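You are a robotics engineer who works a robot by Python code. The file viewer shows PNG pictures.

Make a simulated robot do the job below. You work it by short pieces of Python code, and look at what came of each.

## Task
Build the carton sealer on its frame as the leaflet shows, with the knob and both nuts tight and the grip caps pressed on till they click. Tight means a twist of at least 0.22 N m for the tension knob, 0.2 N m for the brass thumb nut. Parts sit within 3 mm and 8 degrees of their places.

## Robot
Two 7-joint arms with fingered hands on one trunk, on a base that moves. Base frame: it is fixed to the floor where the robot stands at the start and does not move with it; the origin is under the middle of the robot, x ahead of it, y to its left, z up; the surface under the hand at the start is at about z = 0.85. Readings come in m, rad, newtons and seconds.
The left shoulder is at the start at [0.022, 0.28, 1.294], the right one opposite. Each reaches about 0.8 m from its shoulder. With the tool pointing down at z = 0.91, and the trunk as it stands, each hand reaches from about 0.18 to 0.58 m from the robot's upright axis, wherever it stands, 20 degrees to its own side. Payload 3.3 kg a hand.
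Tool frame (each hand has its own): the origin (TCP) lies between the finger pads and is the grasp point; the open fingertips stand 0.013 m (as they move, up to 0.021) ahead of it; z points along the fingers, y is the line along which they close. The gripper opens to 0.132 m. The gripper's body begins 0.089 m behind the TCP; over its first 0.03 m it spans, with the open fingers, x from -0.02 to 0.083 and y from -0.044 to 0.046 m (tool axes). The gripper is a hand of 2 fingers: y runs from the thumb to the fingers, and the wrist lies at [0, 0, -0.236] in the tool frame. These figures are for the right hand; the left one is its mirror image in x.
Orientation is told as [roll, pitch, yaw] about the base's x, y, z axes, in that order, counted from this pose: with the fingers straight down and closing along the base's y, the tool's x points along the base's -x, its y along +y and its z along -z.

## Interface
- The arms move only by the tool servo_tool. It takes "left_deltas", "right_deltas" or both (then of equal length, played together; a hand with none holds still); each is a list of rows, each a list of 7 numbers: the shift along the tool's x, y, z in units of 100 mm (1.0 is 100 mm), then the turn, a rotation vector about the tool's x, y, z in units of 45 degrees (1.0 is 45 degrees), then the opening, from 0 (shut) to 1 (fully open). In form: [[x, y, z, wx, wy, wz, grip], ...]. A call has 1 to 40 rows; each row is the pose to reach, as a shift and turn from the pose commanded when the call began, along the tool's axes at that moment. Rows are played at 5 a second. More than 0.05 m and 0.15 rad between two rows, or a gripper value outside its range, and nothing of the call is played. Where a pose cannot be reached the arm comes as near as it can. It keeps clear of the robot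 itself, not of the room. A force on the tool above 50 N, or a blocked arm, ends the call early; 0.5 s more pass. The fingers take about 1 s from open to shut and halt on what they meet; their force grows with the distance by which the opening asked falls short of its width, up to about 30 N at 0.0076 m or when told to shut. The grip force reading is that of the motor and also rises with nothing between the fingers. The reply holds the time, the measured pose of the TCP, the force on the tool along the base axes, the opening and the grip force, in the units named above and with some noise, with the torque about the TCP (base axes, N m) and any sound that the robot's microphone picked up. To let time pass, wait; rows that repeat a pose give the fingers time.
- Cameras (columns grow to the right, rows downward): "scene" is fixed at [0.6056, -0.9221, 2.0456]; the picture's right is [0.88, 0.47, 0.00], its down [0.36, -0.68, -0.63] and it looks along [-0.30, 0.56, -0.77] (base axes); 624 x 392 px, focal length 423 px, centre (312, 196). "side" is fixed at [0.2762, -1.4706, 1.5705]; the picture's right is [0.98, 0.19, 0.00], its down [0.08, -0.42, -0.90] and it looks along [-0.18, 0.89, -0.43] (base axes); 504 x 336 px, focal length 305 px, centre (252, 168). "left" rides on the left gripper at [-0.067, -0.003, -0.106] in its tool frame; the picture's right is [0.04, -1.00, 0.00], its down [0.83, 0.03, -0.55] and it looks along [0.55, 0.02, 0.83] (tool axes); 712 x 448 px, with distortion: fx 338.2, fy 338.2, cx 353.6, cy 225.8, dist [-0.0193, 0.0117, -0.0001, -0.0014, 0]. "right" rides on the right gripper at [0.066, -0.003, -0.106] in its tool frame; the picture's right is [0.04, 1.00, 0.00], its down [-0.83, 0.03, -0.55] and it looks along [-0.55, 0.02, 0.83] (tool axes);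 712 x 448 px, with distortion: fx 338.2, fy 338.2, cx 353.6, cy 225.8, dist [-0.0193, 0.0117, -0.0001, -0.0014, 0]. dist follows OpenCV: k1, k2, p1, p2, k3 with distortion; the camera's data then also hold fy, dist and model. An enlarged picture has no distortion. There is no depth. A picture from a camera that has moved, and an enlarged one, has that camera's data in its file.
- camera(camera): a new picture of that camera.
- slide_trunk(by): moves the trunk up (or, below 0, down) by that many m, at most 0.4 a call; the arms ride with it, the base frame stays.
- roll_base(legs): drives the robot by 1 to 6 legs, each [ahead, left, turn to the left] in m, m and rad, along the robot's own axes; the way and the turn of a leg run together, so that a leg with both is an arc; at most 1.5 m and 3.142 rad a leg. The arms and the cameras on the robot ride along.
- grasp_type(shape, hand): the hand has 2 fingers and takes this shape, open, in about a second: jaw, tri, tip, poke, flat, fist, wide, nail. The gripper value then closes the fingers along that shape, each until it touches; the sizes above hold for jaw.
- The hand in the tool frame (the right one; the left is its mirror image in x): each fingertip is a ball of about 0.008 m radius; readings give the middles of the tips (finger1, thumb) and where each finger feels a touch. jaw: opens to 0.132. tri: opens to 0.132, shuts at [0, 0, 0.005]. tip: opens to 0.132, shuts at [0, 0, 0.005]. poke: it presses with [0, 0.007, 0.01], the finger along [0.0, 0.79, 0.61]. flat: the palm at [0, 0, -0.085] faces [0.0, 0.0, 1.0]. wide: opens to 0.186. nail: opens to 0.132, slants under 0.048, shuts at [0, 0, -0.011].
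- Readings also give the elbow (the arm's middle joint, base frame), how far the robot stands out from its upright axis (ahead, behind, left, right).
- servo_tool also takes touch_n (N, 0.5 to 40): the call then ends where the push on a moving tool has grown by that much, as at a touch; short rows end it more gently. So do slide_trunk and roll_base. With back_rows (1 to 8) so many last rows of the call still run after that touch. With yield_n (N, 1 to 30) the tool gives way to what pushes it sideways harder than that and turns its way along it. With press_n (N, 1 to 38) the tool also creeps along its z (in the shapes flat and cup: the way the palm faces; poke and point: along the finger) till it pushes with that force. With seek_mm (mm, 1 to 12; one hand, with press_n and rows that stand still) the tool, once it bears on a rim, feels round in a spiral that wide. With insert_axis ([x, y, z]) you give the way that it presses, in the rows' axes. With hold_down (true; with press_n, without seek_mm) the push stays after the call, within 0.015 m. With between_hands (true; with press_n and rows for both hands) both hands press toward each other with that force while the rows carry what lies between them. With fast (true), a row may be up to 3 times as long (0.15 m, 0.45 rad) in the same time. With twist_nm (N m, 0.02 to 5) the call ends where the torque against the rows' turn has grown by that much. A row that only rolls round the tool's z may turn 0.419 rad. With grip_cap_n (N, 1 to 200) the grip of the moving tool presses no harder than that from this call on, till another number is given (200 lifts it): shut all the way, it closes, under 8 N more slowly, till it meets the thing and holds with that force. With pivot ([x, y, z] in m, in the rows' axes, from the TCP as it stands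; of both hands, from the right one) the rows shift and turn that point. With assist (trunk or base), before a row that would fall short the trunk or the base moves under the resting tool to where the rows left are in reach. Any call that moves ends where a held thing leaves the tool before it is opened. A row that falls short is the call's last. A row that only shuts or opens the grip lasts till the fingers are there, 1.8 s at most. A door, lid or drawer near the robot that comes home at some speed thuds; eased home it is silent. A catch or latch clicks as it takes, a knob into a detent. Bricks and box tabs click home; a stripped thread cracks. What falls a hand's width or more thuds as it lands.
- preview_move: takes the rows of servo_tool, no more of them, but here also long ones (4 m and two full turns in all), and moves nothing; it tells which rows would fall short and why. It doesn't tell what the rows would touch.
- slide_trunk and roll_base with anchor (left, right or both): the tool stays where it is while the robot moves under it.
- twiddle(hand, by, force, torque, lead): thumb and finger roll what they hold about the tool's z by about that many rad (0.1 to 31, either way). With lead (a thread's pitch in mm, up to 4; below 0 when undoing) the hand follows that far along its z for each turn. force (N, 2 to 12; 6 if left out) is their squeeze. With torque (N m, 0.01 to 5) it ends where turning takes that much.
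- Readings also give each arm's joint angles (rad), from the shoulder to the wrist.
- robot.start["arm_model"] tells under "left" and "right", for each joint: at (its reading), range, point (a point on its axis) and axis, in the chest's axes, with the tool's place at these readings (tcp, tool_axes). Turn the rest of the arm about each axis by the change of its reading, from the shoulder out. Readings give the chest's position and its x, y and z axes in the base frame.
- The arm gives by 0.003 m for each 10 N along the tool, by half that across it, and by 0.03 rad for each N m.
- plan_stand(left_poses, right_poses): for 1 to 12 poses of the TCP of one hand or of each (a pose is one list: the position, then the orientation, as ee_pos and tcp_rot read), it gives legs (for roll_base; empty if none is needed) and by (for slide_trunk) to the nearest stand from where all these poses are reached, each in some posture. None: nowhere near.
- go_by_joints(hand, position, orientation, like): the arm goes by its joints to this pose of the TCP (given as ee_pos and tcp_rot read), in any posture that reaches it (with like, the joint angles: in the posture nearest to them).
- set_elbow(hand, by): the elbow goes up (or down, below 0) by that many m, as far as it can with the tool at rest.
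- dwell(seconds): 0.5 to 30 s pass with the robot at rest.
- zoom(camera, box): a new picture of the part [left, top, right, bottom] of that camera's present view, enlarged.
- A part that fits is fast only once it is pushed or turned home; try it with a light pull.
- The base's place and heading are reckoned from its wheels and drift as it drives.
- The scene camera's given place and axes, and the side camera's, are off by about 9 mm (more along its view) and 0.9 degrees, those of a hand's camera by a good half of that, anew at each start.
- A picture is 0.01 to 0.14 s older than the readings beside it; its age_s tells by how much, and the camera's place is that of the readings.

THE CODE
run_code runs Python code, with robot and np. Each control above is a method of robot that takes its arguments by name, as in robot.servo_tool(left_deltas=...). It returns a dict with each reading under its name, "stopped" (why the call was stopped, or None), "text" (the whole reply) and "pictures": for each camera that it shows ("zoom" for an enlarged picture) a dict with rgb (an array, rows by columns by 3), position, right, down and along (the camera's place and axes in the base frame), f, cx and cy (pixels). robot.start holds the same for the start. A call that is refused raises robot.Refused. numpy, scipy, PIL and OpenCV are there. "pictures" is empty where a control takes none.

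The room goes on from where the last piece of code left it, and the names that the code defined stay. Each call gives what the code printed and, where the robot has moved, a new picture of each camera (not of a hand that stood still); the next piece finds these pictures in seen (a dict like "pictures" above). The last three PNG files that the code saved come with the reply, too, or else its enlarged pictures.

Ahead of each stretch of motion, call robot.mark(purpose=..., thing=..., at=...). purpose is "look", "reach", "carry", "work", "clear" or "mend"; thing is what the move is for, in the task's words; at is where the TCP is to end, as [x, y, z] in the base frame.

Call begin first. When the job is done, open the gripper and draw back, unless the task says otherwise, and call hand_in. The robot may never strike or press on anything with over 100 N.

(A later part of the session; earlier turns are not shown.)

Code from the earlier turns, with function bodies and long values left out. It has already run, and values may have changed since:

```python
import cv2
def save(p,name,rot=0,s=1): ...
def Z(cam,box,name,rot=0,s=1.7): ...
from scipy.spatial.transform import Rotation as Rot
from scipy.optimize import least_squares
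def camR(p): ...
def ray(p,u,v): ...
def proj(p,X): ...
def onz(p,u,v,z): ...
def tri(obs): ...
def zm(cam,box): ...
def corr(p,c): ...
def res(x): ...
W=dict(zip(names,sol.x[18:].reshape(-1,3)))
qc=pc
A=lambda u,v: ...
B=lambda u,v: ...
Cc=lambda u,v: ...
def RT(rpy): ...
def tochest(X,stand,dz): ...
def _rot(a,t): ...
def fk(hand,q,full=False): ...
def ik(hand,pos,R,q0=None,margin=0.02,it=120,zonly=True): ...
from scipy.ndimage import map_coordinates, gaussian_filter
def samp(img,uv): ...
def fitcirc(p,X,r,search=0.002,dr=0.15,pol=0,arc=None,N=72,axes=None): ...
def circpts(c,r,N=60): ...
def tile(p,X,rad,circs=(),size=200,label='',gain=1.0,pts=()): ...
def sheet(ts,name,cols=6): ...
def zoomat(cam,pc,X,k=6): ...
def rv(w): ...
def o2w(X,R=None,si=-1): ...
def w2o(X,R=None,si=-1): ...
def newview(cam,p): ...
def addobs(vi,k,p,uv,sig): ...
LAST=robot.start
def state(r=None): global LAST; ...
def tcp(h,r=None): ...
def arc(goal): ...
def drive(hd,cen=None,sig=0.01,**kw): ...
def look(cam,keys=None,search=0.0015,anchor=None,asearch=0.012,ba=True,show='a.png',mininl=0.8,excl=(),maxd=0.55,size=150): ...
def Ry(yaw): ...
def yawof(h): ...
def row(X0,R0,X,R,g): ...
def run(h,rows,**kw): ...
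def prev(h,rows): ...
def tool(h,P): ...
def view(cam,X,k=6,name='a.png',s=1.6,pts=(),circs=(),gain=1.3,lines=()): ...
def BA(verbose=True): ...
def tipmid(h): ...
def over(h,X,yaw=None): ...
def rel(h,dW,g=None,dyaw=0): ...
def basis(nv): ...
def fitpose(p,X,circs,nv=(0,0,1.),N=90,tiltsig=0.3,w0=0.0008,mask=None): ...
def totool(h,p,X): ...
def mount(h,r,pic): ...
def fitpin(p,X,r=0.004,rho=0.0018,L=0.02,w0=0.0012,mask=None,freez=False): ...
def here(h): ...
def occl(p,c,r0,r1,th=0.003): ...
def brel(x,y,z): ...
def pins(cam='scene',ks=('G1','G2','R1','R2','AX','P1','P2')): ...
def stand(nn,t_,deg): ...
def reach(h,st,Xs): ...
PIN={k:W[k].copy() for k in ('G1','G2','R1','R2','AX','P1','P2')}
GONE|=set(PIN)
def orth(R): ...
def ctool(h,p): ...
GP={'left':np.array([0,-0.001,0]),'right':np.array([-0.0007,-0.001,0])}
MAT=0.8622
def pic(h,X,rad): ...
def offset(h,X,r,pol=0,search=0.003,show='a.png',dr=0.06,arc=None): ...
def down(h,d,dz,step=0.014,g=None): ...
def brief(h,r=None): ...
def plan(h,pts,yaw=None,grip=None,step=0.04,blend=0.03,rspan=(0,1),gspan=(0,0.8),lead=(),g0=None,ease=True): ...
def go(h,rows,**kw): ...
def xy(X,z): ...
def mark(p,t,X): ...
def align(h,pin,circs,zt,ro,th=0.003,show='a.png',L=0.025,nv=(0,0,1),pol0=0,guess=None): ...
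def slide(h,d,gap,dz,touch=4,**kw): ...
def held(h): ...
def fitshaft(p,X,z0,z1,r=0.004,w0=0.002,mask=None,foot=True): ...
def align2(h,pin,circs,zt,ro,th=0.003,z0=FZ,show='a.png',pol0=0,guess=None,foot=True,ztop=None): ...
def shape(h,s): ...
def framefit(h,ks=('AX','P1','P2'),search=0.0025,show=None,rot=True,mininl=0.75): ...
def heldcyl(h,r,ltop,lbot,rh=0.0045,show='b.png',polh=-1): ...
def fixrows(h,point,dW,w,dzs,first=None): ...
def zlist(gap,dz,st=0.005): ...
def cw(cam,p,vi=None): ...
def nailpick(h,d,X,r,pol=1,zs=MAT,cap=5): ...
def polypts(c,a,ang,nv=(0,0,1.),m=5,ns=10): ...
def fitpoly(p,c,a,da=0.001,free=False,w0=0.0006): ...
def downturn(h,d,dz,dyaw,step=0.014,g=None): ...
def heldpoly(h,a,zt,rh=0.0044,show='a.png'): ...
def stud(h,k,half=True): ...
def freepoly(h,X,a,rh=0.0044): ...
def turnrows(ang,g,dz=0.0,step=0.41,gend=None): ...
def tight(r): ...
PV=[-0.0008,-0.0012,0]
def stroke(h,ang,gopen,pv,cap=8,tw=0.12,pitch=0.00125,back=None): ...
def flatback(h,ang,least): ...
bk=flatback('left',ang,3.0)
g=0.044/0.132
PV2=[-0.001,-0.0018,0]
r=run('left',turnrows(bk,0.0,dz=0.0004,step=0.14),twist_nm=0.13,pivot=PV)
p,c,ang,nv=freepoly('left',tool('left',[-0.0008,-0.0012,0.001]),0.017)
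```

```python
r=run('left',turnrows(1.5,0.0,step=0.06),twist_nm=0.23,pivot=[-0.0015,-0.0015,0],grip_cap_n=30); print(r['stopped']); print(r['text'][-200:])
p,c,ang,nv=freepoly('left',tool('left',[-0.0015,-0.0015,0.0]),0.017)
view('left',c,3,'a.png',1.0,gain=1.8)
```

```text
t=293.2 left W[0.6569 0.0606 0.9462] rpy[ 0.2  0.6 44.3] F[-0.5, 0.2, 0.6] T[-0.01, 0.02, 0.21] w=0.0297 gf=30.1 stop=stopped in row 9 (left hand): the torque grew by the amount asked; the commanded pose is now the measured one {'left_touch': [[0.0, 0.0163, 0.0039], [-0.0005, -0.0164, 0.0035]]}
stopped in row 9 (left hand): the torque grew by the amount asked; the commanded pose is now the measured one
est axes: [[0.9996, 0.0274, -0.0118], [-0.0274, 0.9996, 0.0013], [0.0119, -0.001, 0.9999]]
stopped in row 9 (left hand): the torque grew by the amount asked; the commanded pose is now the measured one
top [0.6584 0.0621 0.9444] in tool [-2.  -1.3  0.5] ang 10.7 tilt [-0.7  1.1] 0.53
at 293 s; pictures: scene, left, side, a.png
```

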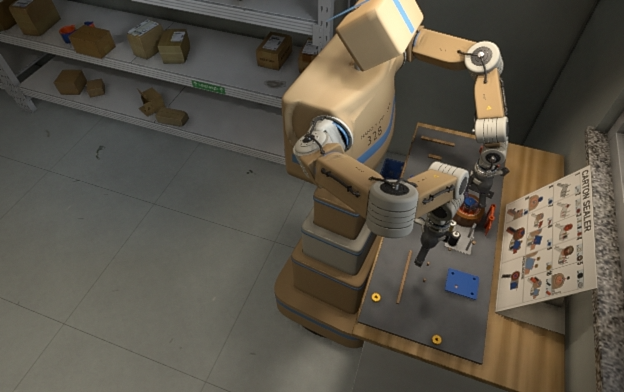

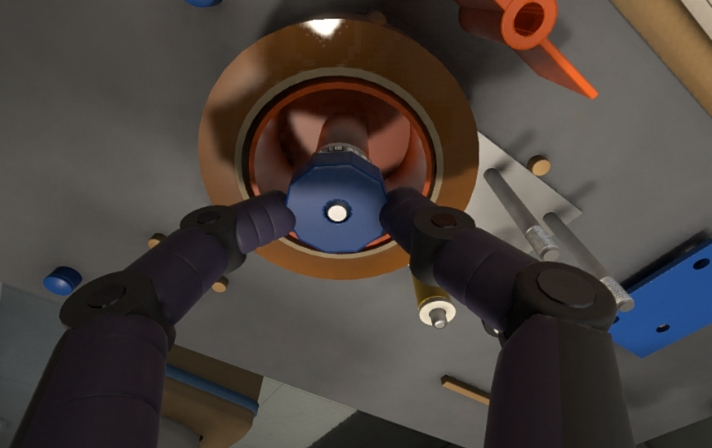

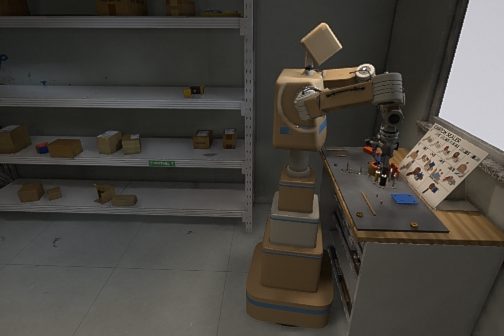

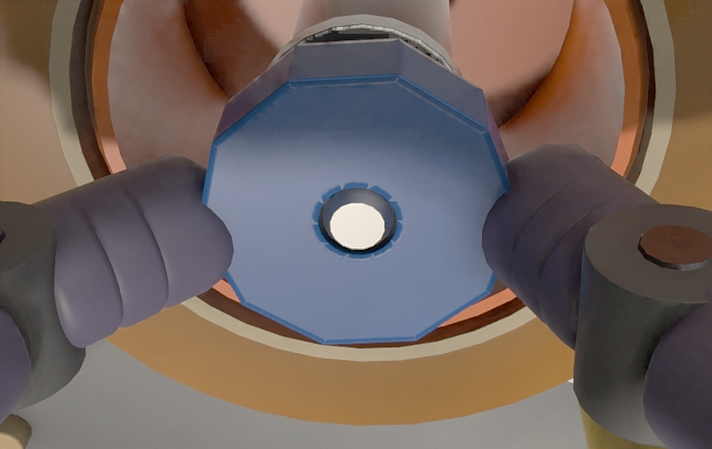

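```python
r=run('left',turnrows(0.5,0.0,step=0.04),twist_nm=0.13,pivot=[-0.0015,-0.0015,0]); print(r['stopped'])
p,c,ang,nv=freepoly('left',tool('left',[-0.0015,-0.0015,0.0]),0.017)
view('left',c,3,'a.png',0.8,gain=1.8)
```

```text
t=296.4 left W[0.6566 0.0609 0.9463] rpy[ 0.1  0.7 32.6] F[1.0, -2.1, 0.6] T[0.03, 0.0, 0.28] w=0.0297 gf=30.2 stop=stopped in row 7 (left hand): the torque grew by the amount asked; the commanded pose is now the measured one {'left_touch': [[0.0, 0.0162, 0.0042], [0.0002, -0.0181, 0.0037]]}
stopped in row 7 (left hand): the torque grew by the amount asked; the commanded pose is now the measured one
top [0.658  0.0627 0.9452] in tool [-2.8 -2.1 -0.4] ang 0.4 tilt [ 0.2 -0.7] 0.66
at 296 s; pictures: scene, left, side, a.png
```

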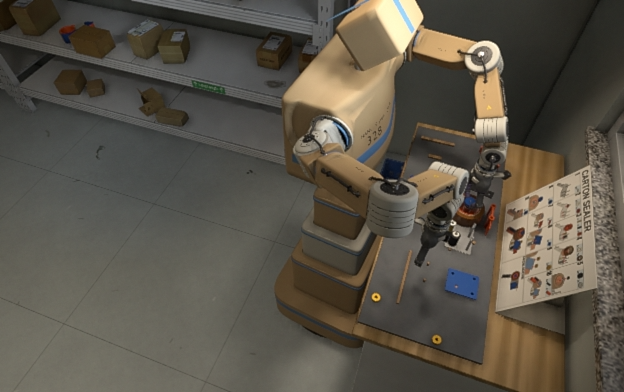

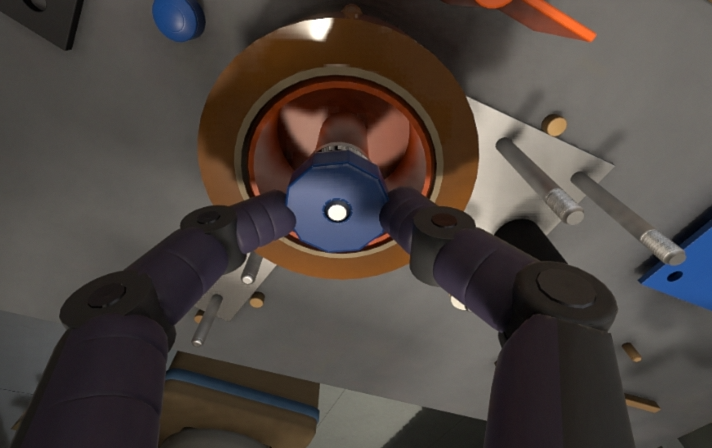

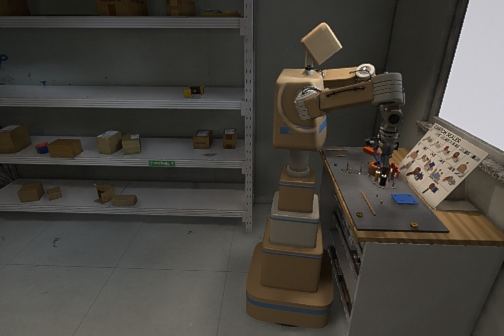

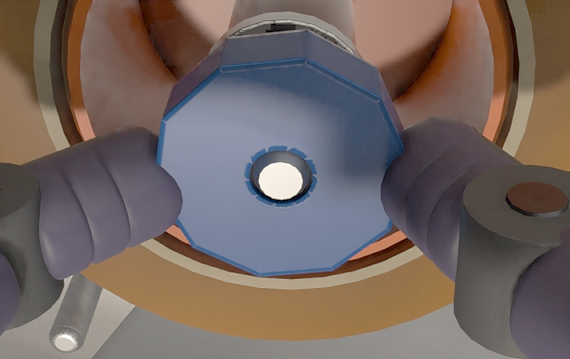

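```python
X=tcp('left')[0]; g=0.05/0.132; park=brel(0.40,0.30,1.0)
mark('clear','tension knob',park)
run('left',[rel('left',[0,0,0],g)]*2)
go('left',plan('left',[xy(X,1.005),park],yaw=33,lead=(0.012,),step=0.042,blend=0.04))
look('left',search=0.003,show=None)
print('wall',onz(qc,75,45,0),onz(qc,185,240,0))
print(W['gdA'],W['gdB'])
ps=view('scene',(W['gdA']+W['gdB'])/2-[0,0.02,0.025],6,'a.png',2,gain=1.3)
pd=view('side',(W['gdA']+W['gdB'])/2-[0,0.02,0.025],6,'b.png',2,gain=1.5)
gc=(W['gdA']+W['gdB'])/2+[0.003,-0.018,0]
for s_ in [(0.238,0.03,8),(0.238,0.01,10),(0.238,0.0,8)]:
    print(s_,reach('right',stand(*s_),[xy(gc,0.9),xy(gc,1.0),xy(PIN['P1'],1.01),(0.722,-0.197,0.87),(0.722,-0.197,0.98),xy(W['nut1'],0.875),xy(W['nut1'],0.96),xy(W['nut2'],0.875),xy(W['nut2'],0.97),xy(PIN['P2'],0.93)]))
```

```text
t=297.7 left W[0.6566 0.0617 0.9452] rpy[ 0.1  0.8 32.1] F[0.5, -0.8, -0.3] T[0.0, 0.01, 0.01] w=0.0518 gf=0.1 stop=None {'left_mean force': [0.44, -0.53, 0.56]}
t=300.7 left W[0.6345 0.303  0.9993] rpy[-0.1  0.  33.1] F[0.2, -0.1, 0.5] T[-0.02, 0.0, 0.01] w=0.0518 gf=0.1 stop=None {}
left view 26 ['bpA', 'bpB', 'pg2', 'pg3']
BA med 0.27 out [] drift [-3.7 -1.1 -0.   0.   0.  -2.1] view [-0.1 -0.3  0.5 -1.1  0.5 -1.1]
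wall [0.3378 1.1142 0.    ] [-0.1619  1.054   0.    ]
[0.733  0.1048 0.9169] [0.7392 0.053  0.9169]
(0.238, 0.03, 8) [0, 0, 0, 0, 0, 0, 0, 0, 0, 0]
(0.238, 0.01, 10) [0, 0, 0, 0, 0, 0, 0, 0, 0, 0]
(0.238, 0.0, 8) [0, 0, 0, 0, 0, 0, 0, 0, 0, 0]
at 301 s; pictures: scene, left, side, a.png, b.png
```

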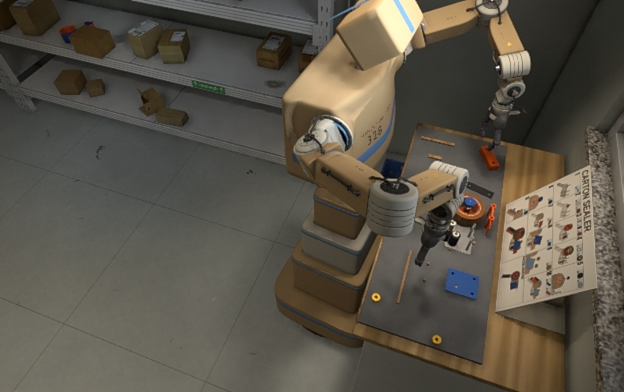

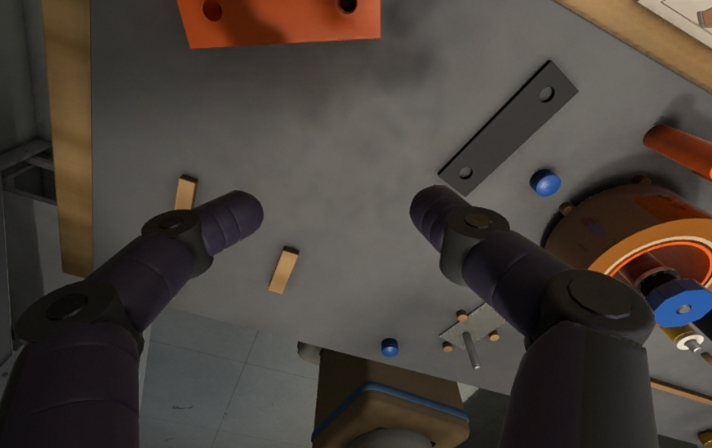

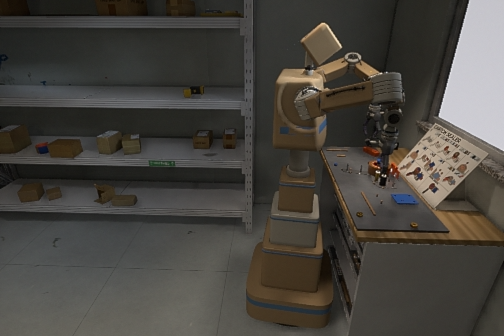

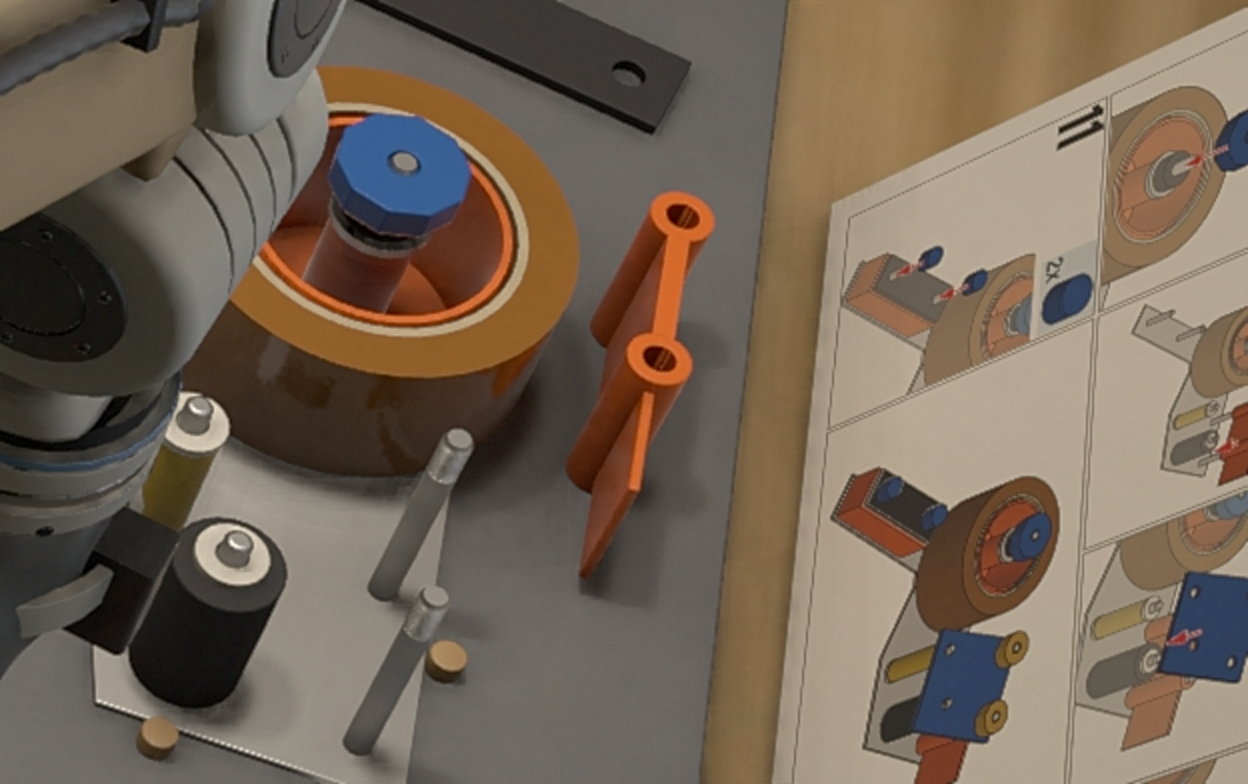

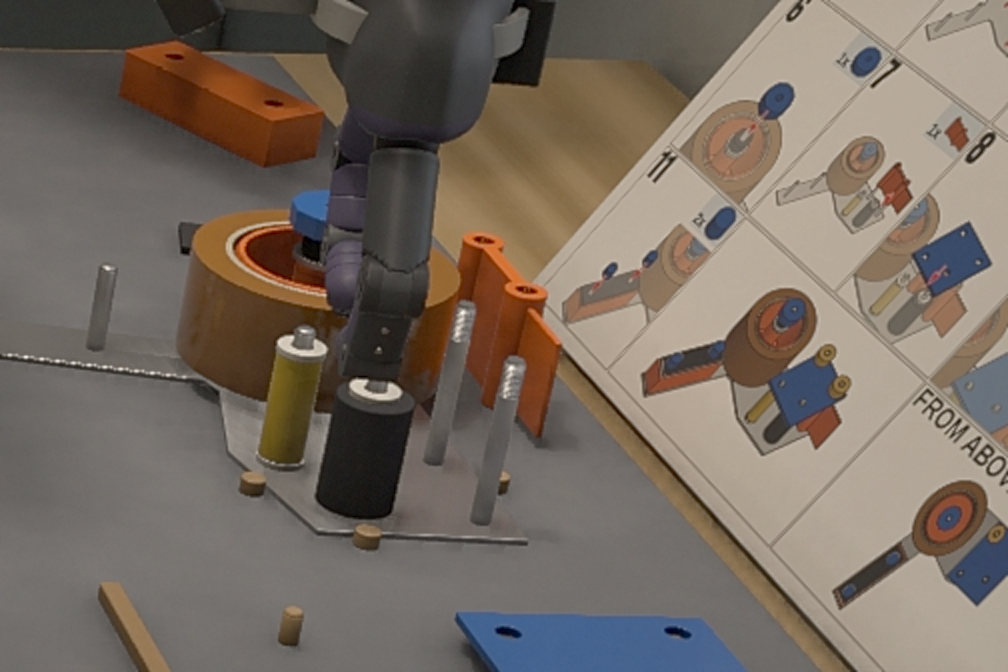

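```python
ft_=tri([(ps,634/2,488/2),(pd,556/2,343/2)]); fb_=tri([(ps,583/2,574/2),(pd,538/2,434/2)]); print(ft_,fb_)
u=(W['gdB']-W['gdA'])[:2]; print(np.linalg.norm(u),np.degrees(np.arctan2(u[1],u[0]))); u/=np.linalg.norm(u); v=np.array([-u[1],u[0]])
for q in (ft_[0],fb_[0]): print((q[:2]-W['gdA'][:2])@u,(q[:2]-W['gdA'][:2])@v,q[2])
print(fitcirc(ps,W['gdA'],0.0085,0.001,0.1,0))
SG=stand(0.238,0.02,9)
mark('reach','orange guard',xy(gc,0.905))
drive(SG[2],SG[:2],sig=0.005)
shape('right','jaw')
look('right',search=0.004,show=None,ba=False); look('left',search=0.004,show=None)
print(tcp('right')[0],yawof('right'),tcp('left')[0])
save(np.zeros((8,8,3),np.uint8),'a.png')
```

```text
(array([0.7437, 0.0128, 0.9109]), [0.0006514084797306478, 0.000651408479730582]) (array([0.7438, 0.0121, 0.8688]), [7.912405801333819e-05, 7.912405801332472e-05])
0.052157365495431804 -83.17021924453572
0.09265816127946563 -0.0003966339544960694 0.9108708925706824
0.0932873695089722 -0.00028461053983356227 0.8688439350583931
(array([0.7329, 0.1047, 0.9169]), np.float64(0.008618747514068013), np.float64(0.8472222222222222), 0.2567379056029741)
None [0.2334, 0.0593, 0.312] 302.1
right view 27 ['h1', 'h2', 'gdB', 'bpA', 'bpB', 'pg5', 'pg6', 'pg7']
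left view 28 ['bpA']
BA med 0.26 out [] drift [-3.1  0.1  0.  -0.  -0.  -7.1] view [ 0.  -0.1  0.2 -0.4 -0.1  0. ]
[ 0.6418 -0.0781  1.0198] 10.422038017072472 [0.5232 0.4591 1.0001]
at 303 s; pictures: scene, right, left, side, a.png
```

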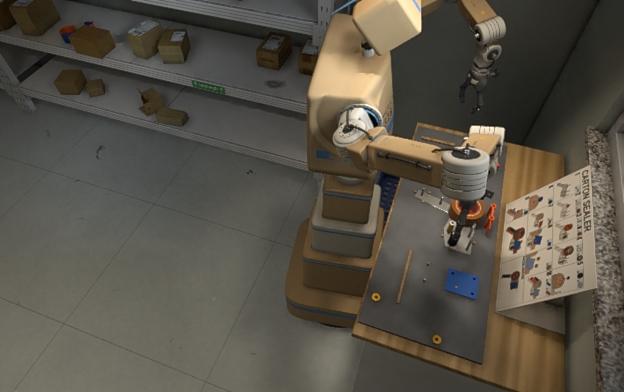

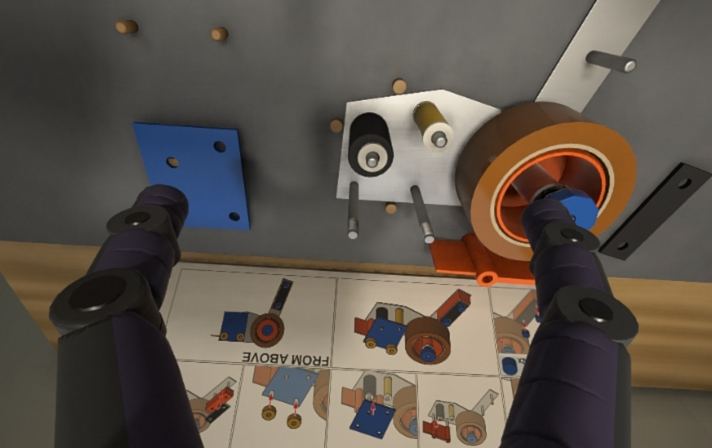

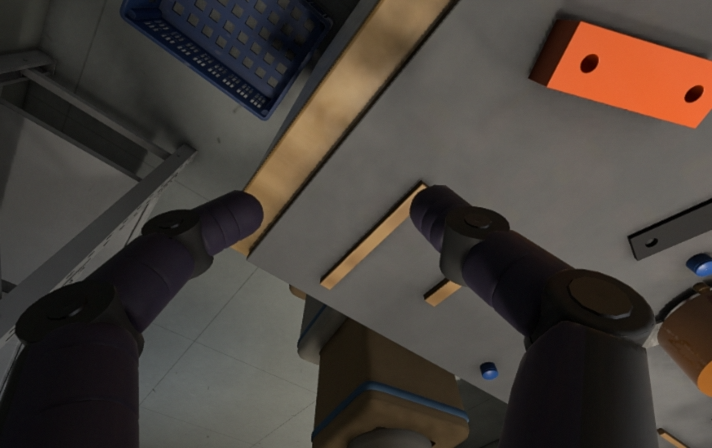

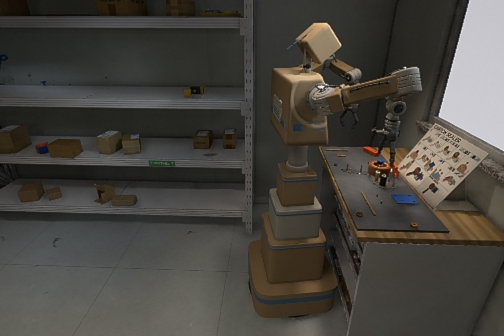

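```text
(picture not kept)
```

```python
def guard(h,A,B,r=0.00445,search=0.003,show=None):
    out=[];ts=[]
    for X in (A,B):
        p=pic(h,X,0.013); c,rr,inl,_=fitcirc(p,X,r,search,0.08,-1); out.append(c); print(c,round(rr*2000,2),round(inl,2),end=' | '); ts.append(tile(p,c,0.011,[(c,rr)],size=220))
    print('dist',round(np.linalg.norm(out[1]-out[0])*1000,2))
    if show: sheet(ts,show)
    return out
u3=np.r_[u,0]; gc=W['gdA']+u3*0.04225
go('right',plan('right',[xy(gc,0.995),xy(gc,0.945)],yaw=6.8,grip=0.118/0.132,step=0.035,blend=0.04),grip_cap_n=30)
A_,B_=guard('right',W['gdA'],W['gdB'],show='a.png')
Xt,R=ctool('right',here('right')); uu=(B_-A_)/np.linalg.norm(B_-A_); d=A_+uu*0.04225-(Xt+R@GP['right']); dy=np.degrees(np.arctan2(-uu[1],-uu[0])-np.arctan2(R[1,1],R[0,1])); print(d*1000,dy,LAST['right_fingertips'],LAST['right_joint angles'])
```

```text
t=305.0 right W[0.7359 0.0638 0.9436] rpy[0.1 0.2 6.9] F[-1.0, -0.7, 0.6] T[0.0, 0.01, 0.03] w=0.1163 gf=0.1 stop=None {}
[0.7333 0.1058 0.9169] 9.12 0.94 | [0.7396 0.0541 0.9169] 9.1 0.89 | dist 52.04
[  1.1869   0.2979 -25.7787] 0.09388606322772623 [[0.0002, 0.0664, 0.0069], [-0.0008, -0.0671, 0.004]] [1.714, 0.009, -2.164, 1.009, -1.117, 0.422, 1.248]
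at 305 s; pictures: scene, right, side, a.png
```

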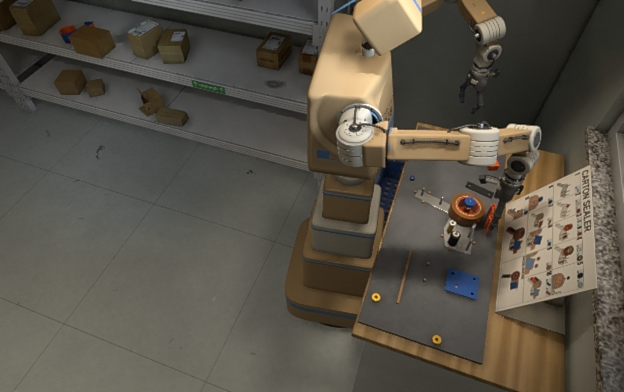

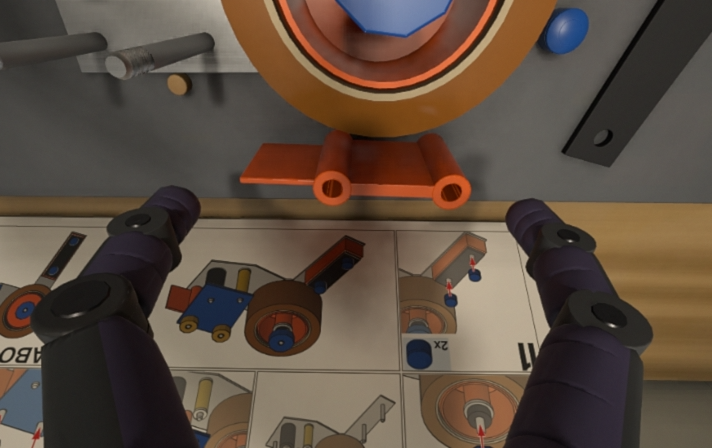

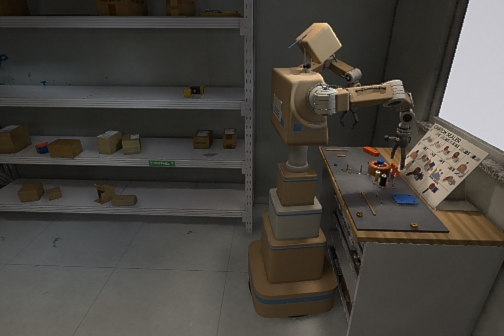

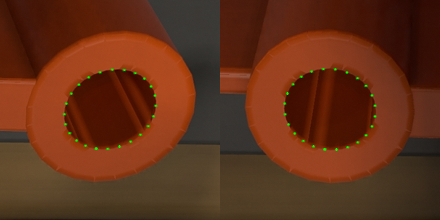

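```python
run('right',downturn('right',d,0.909-tcp('right')[0][2],dy))
look('right',search=0.003,show=None,mininl=0.75)
A_,B_=guard('right',W['gdA'],W['gdB'])
Xt,R=ctool('right',here('right')); uu=(B_-A_)/np.linalg.norm(B_-A_); d=A_+uu*0.04225-(Xt+R@GP['right']); dy=np.degrees(np.arctan2(-uu[1],-uu[0])-np.arctan2(R[1,1],R[0,1])); print(d*1000,dy)
fl=[A_+uu*0.093-[0,0,z] for z in (0.006,0.048)]
view('side',xy(gc,0.91),6,'a.png',2,gain=1.6,lines=[fl])
view('scene',xy(gc,0.91),6,'b.png',1.6,gain=1.6,lines=[fl])
```

```text
t=306.6 right W[0.7399 0.0645 0.9089] rpy[0.2 0.1 6.8] F[0.9, 0.7, 0.4] T[-0.03, -0.02, 0.0] w=0.1163 gf=0.1 stop=None {}
right view 29 ['gdA', 'gdB', 'bpB', 'pg7']
BA med 0.26 out [] drift [-3.2 -0.   0.  -0.  -0.  -6.9] view [-0.  -0.  -0.8 -1.   0.2  0.2]
[0.7329 0.105  0.9169] 9.14 0.83 | [0.7392 0.0531 0.917 ] 9.14 0.82 | dist 52.19
[-1.2938 -0.0554  8.5889] 0.10598618922000089
at 307 s; pictures: scene, right, side, a.png, b.png
```

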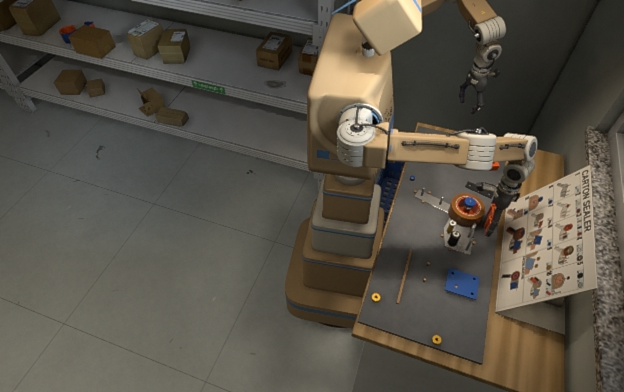

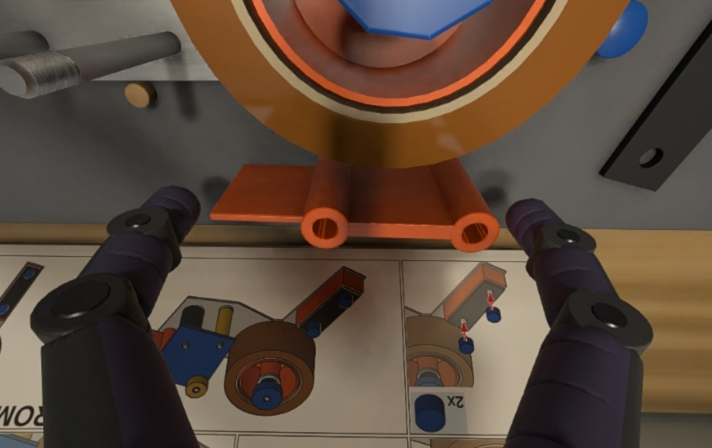

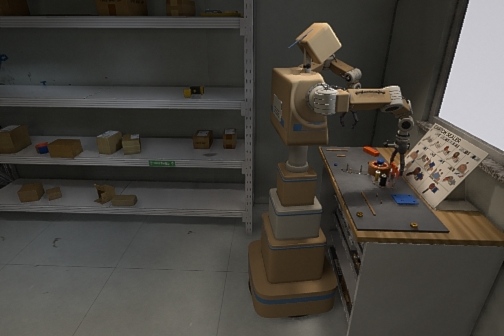

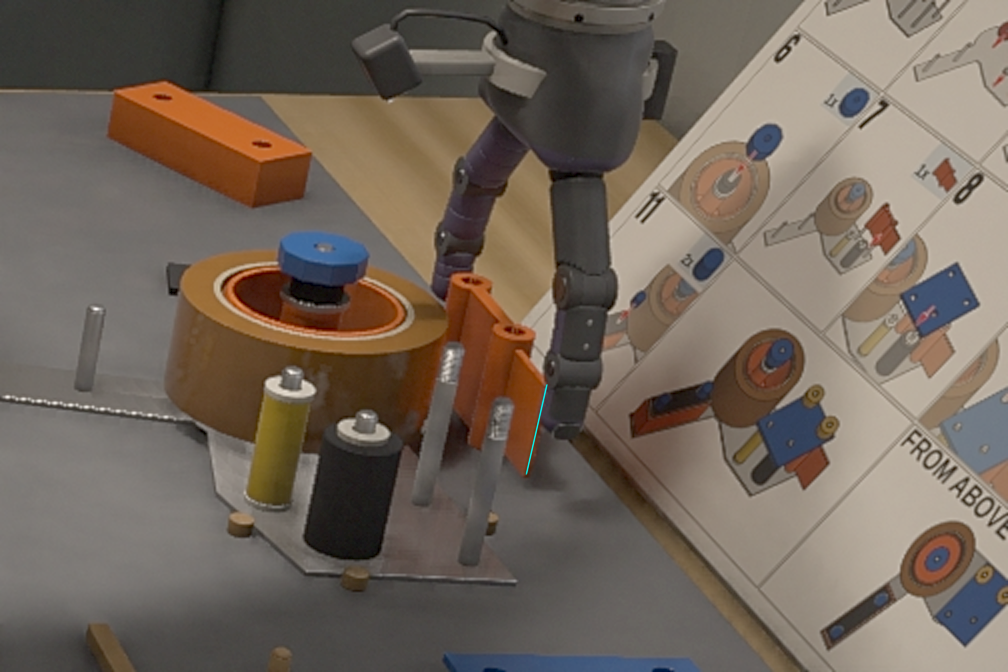

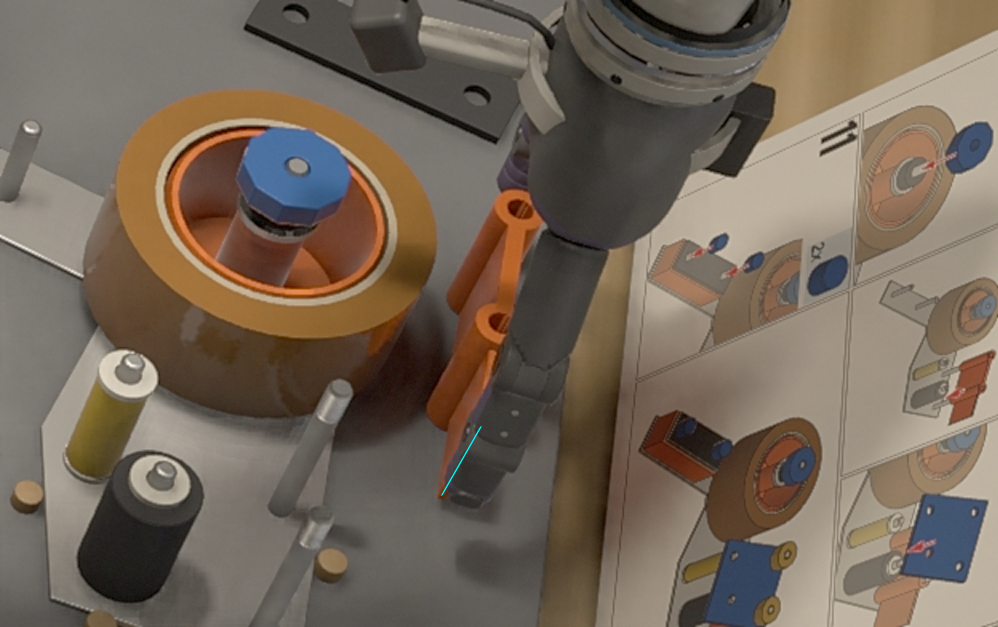

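```python
pd=view('side',xy(gc,0.91),6,None)
print('in-line thumb would be at',proj(pd,xy(A_+uu*0.109,0.905))*2,' now predicted',proj(pd,Xt+R@[-0.0007,-0.0675,0.004])*2)
dd=[d[0],d[1],0]
run('right',[rel('right',dd,0.108/0.132)]+[rel('right',dd,0.0)]*3,grip_cap_n=14)
if LAST['right_grip_force']<11: run('right',[rel('right',[0,0,0],0.0)]*2)
A2,B2=guard('right',A_,B_); print((A2-A_)*1000,(B2-B_)*1000)
view('side',xy(gc,0.91),6,'a.png',1.6,gain=1.6)
```

```text
in-line thumb would be at [558.1509 414.3865]  now predicted [560.4323 416.2335]
t=308.9 right W[0.7376 0.0643 0.9088] rpy[0.2 0.1 6.8] F[-0.7, -0.3, 0.1] T[-0.01, 0.0, 0.01] w=0.0934 gf=13.8 stop=None {'right_mean force': [0.07, 0.32, -0.1], 'right_touch': [[-0.002, 0.0487, 0.0048], [0.0, -0.0551, 0.0012]]}
[0.7355 0.1032 0.9169] 9.22 0.83 | [0.7408 0.0508 0.917 ] 9.21 0.88 | dist 52.64
[ 2.59   -1.7533  0.    ] [ 1.5932 -2.3119  0.    ]
at 309 s; pictures: scene, right, side, a.png
```

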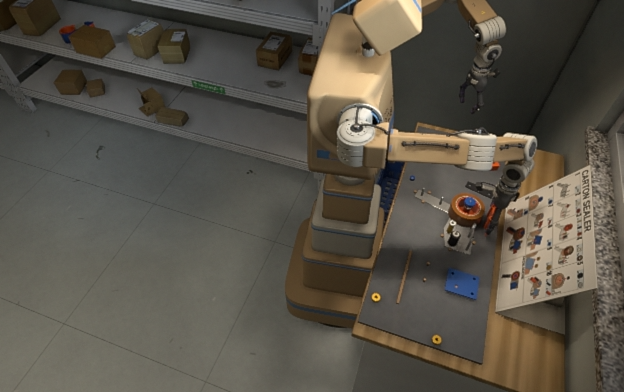

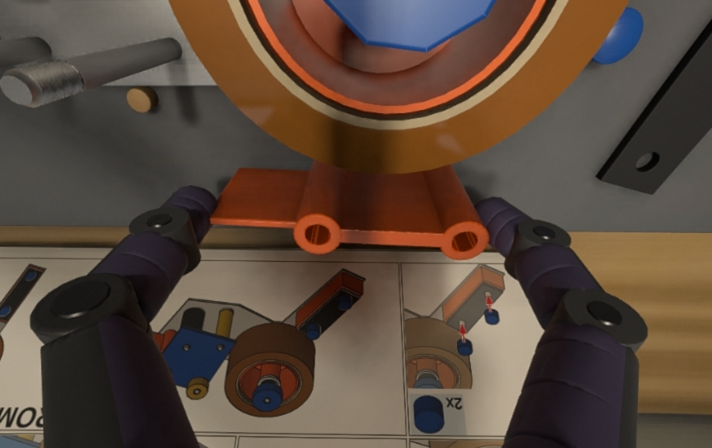

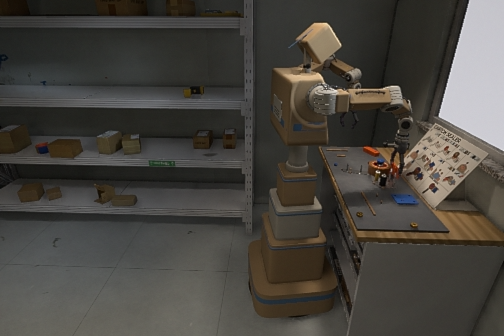

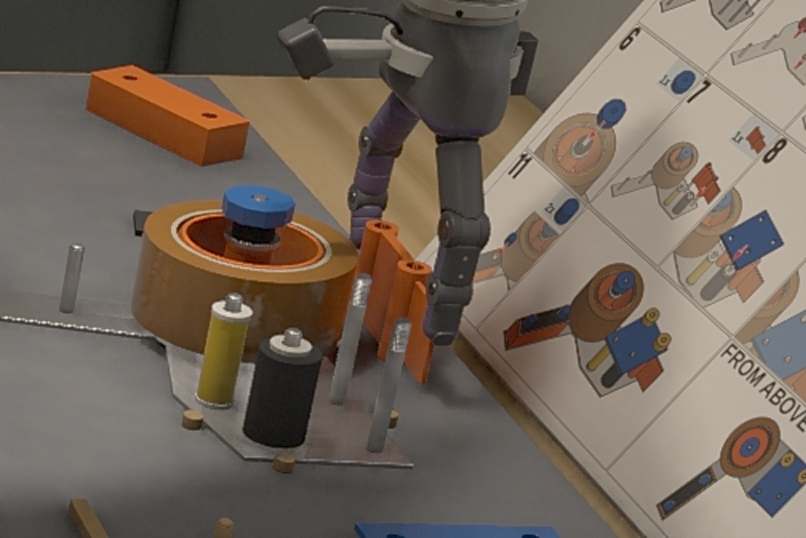

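```python
GONE|={'gdA','gdB'}; X=tcp('right')[0]; LB=X[2]-MAT
up_=(PIN['P2']-PIN['P1']); up_/=np.linalg.norm(up_); tg=PIN['P1']+up_*(0.04225-0.003); ywP=np.degrees(np.arctan2(-up_[1],-up_[0]))-90; print(ywP)
mark('carry','orange guard',xy(tg,0.925))
run('right',[rel('right',[0,0,z]) for z in (0.008,0.02)]); assert held('right')
go('right',plan('right',[xy(X,1.008),xy(tg,1.008)],yaw=ywP+1,step=0.028,blend=0.022,rspan=(0.3,1))); assert held('right')
look('right',search=0.003,show=None,mininl=0.75)
def C_(c,r,a0=0,a1=2*np.pi,N=40):
    a=np.linspace(a0,a1,N,endpoint=False); return np.array(c)+r*np.stack([np.cos(a),np.sin(a),0*a],1),np.stack([-np.sin(a),np.cos(a),0*a],1)
def L_(a,b,N=20):
    a,b=np.array(a,float),np.array(b,float); return a+np.linspace(0.05,0.95,N)[:,None]*(b-a),np.tile((b-a)/np.linalg.norm(b-a),(N,1))
def fitmodel(p,fn,R,t,ws=(0.002,0.001,0.0005,0.0004),prior=(0.003,0.05)):
    img=gaussian_filter(np.sqrt(p['rgb'].astype(np.float32)/255),(0.9,0.9,0)); H,Wd=img.shape[:2]; R0,t0=R.copy(),np.array(t,float); t=t0.copy(); k=p['f']/np.linalg.norm(t-p['position'])
    for w in ws:
        parts=fn(R.T@(p['position']-t)); Pb=np.vstack([a for a,_ in parts]); Tb=np.vstack([b for _,b in parts])
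        P=t+Pb@R.T; uv=proj(p,P); tv=proj(p,P+1e-4*Tb@R.T)-uv; nn=np.stack([-tv[:,1],tv[:,0]],1); nn/=np.linalg.norm(nn,axis=1)[:,None]+1e-12
        wp=max(w*k,2.5); s=np.linspace(-wp,wp,41); Q=uv[:,None]+s[None,:,None]*nn[:,None]; hh=max(0.8,s[1]-s[0])
        g=np.linalg.norm(samp(img,Q-nn[:,None]*hh)-samp(img,Q+nn[:,None]*hh),axis=-1)*np.exp(-0.5*(s/wp)**2); i=g.argmax(1); ok=(i>0)&(i<40)&(g.max(1)>0.008)&np.all((uv>3)&(uv<[Wd-3,H-3]),1); E=Q[np.arange(len(P)),i]
        def f(x):
            Rn=rv(x[3:])@R; return np.r_[np.sum((proj(p,t+x[:3]+Pb@Rn.T)-E)*nn,1)[ok],(t+x[:3]-t0)/prior[0],Rot.from_matrix(Rn@R0.T).as_rotvec()/prior[1]]
        so=least_squares(f,np.zeros(6),loss='cauchy',f_scale=max(0.7,wp/6),x_scale=[1e-3]*3+[.02]*3); t=t+so.x[:3]; R=rv(so.x[3:])@R
    return R,t,float((np.abs(so.fun[:-6])<1.2).sum()/len(P)),t+Pb@R.T
def draw(p,P,name,s=1.5,gain=1.4,more=()):
    im=cv2.resize(p['rgb'],None,fx=s,fy=s,interpolation=cv2.INTER_CUBIC); im=np.ascontiguousarray((255*(im/255.)**(1/gain)).astype(np.uint8))
    for Q,col in [(P,(0,255,0))]+[(m,(255,0,255)) for m in more]:
        for q in proj(p,Q)*s-.5: cv2.circle(im,(int(q[0]*16),int(q[1]*16)),12,col,-1,cv2.LINE_AA,4)
    save(im,name)
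GH=0.0547
def gmodel(cam):
    out=[]
    for x in (0,0.052):
        a=np.arctan2(cam[1],cam[0]-x); out+=[C_([x,0,0],0.00455),C_([x,0,0],0.0085,np.pi*0.15,np.pi*0.85,14),C_([x,0,0],0.0085,np.pi*1.15,np.pi*1.85,14)]
        s=np.sign(cam[1]); out.append(C_([x,0,-GH],0.0085,s*np.pi/2-1.0,s*np.pi/2+1.0,22))
    out+=[L_([0.009,s*0.003,-GH],[0.043,s*0.003,-GH]),L_([0.062,s*0.0015,-GH+0.006],[0.093,s*0.0015,-GH+0.006]),L_([0.062,-s*0.0015,-0.006],[0.09,-s*0.0015,-0.006]),L_([0.009,-s*0.003,0],[0.043,-s*0.003,0]),L_([0.093,s*0.0015,-GH+0.006],[0.093,s*0.0015,-0.022])]
    return out
Xt,R=ctool('right',here('right'))
A2,B2=guard('right',Xt+R@[-0.003,0.039,-0.0095],Xt+R@[-0.002,-0.013,-0.0095],search=0.004)
ex=(B2-A2)/np.linalg.norm(B2-A2); Rg=np.stack([ex,np.cross([0,0,1.],ex),[0,0,1.]],1)
p=cw('right',zm('right',[195,95,515,296])); Rg,tg_,inl,Pm=fitmodel(p,gmodel,Rg,A2)
print(inl,tg_,'tilt',np.degrees(Rg[:2,2]),'yaw',np.degrees(np.arctan2(Rg[1,0],Rg[0,0])))
F=framefit('right',show='b.png'); bA,bB=tg_+Rg@[0,0,-GH],tg_+Rg@[0.052,0,-GH]; print((F['P1']-bA)*1000,(F['P2']-bB)*1000)
draw(p,Pm,'a.png',1.7)
draw(view('side',bA,6,None),Pm,'c.png',2)
```

```text
8.220100987075355
t=309.7 right W[0.7377 0.0649 0.9285] rpy[0.2 0.1 6.8] F[0.1, -0.5, -0.8] T[0.01, 0.02, 0.01] w=0.093 gf=13.8 stop=None {'right_touch': [[-0.0018, 0.0469, 0.0052], [-0.0001, -0.0543, 0.0021]]}
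t=312.0 right W[ 0.6997 -0.057   1.0097] rpy[-0.2  0.   9.3] F[-0.6, 0.4, -0.3] T[0.0, 0.0, -0.02] w=0.0929 gf=13.9 stop=None {'right_touch': [[-0.001, 0.0473, 0.0044], [0.0003, -0.0554, 0.0022]]}
right view 30 ['h1', 'h2', 'h3', 'bpB', 'pg6', 'pg7']
BA med 0.26 out [] drift [-3.5  0.5 -0.  -0.   0.  -7.6] view [-0.7  0.5 -0.8  0.8  1.4 -0.8]
[ 0.6956 -0.0199  1.0197] 9.0 0.85 | [ 0.7028 -0.0708  1.0198] 9.02 0.82 | dist 51.47
0.9607142857142857 [ 0.6962 -0.0193  1.0187] tilt [-0.443   0.4493] yaw -82.34889061878296
frame from {'AX': [0.0, 0.0]} shift [0.2 0.9] rot 0.0
[ -0.1787   3.5612 -25.6738] [  0.3559   3.4718 -26.239 ]
at 312 s; pictures: scene, right, side, b.png, a.png, c.png
```

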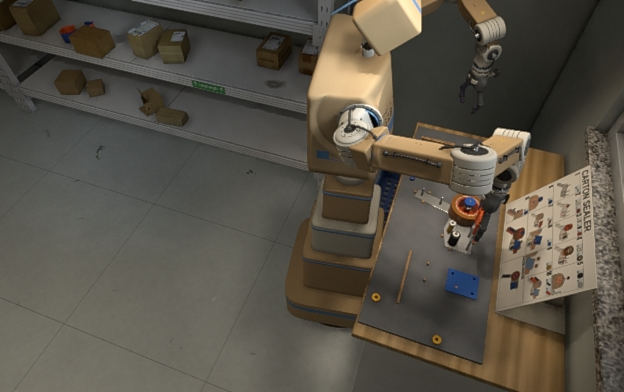

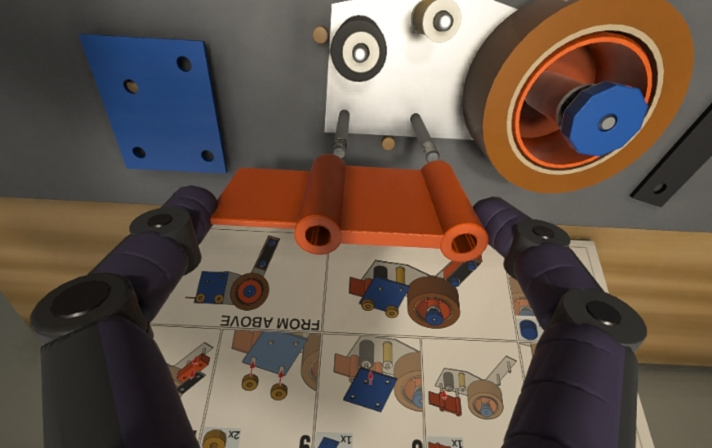

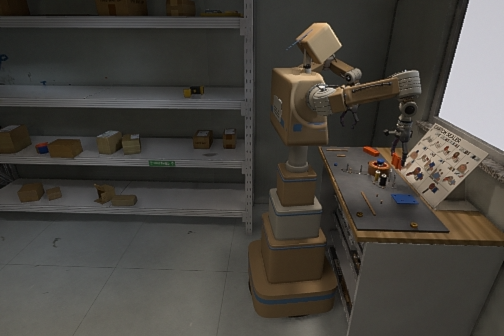

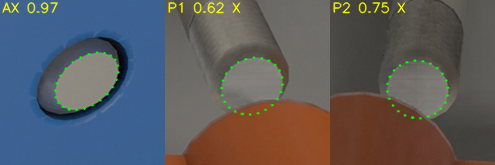

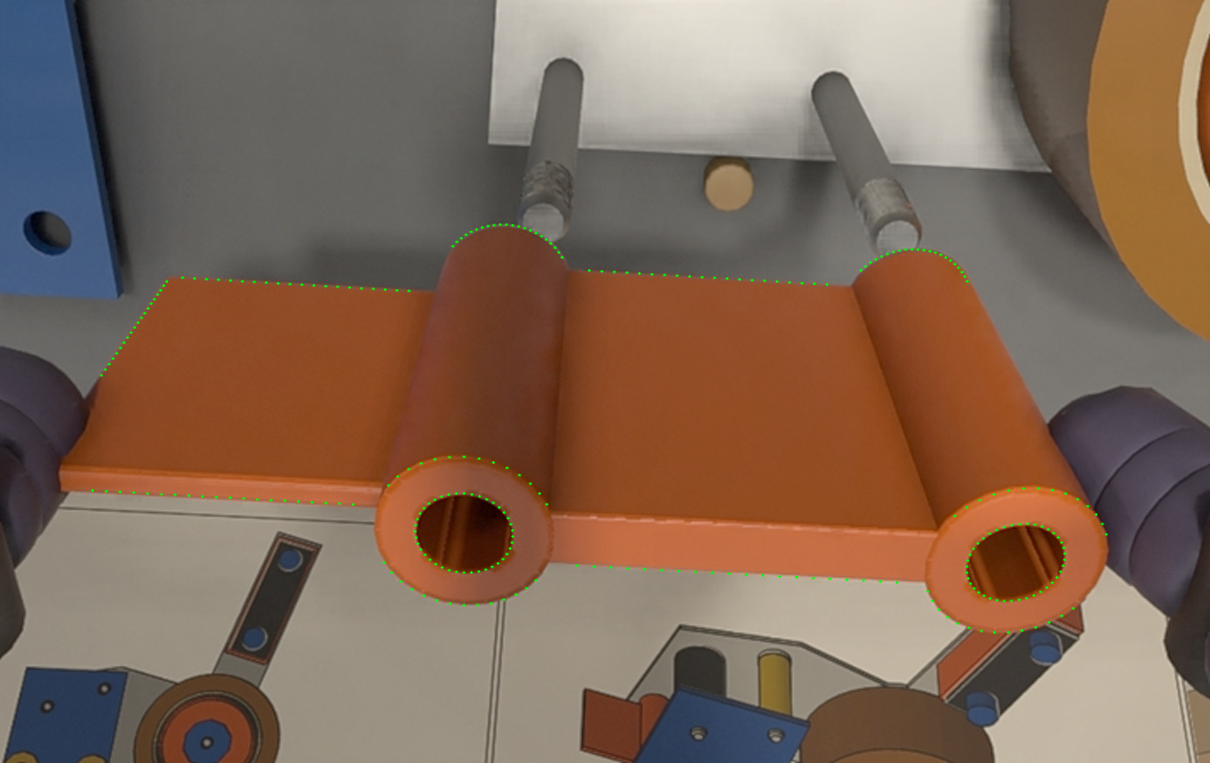

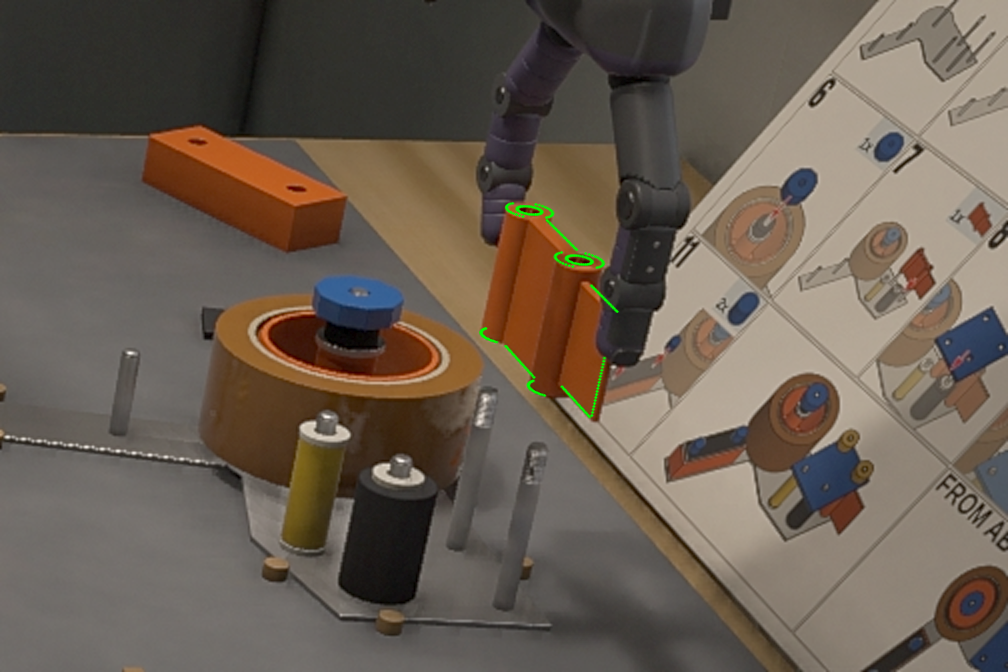

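```python
F=framefit('right',mininl=0.55); dA,dB=F['P1']-bA,F['P2']-bB; print(dA*1000,dB*1000)
def yawto(a,b): return float(np.arctan2(a[0]*b[1]-a[1]*b[0],a[:2]@b[:2]))
w=np.cross(Rg[:,2],[0,0,1.])+[0,0,yawto(bB-bA,F['P2']-F['P1'])]; d=(dA+dB)/2; print(np.degrees(w))
z=tcp('right')[0][2]
run('right',fixrows('right',(bA+bB)/2,d,w,zlist(-d[2],0.925-z),first=2),touch_n=5)
view('scene',xy(PIN['P1'],0.91),6,'a.png',1.6,gain=1.5)
```

```text
frame from {'AX': [-0.1, -0.0], 'P1': [-0.0, -0.0], 'P2': [0.1, 0.0]} shift [0.6 1. ] rot 5.3
[  0.2957   3.7701 -25.6738] [  1.1053   3.7213 -26.239 ]
[0.4493 0.443  0.8743]
t=316.1 right W[ 0.7013 -0.0529  0.9253] rpy[ 0.1  0.3 10.3] F[-3.3, -1.4, 1.3] T[-0.02, 0.0, -0.01] w=0.0929 gf=13.8 stop=None {'right_touch': [[-0.002, 0.0463, 0.0051], [-0.0003, -0.0552, 0.0013]]}
at 316 s; pictures: scene, right, side, a.png
```

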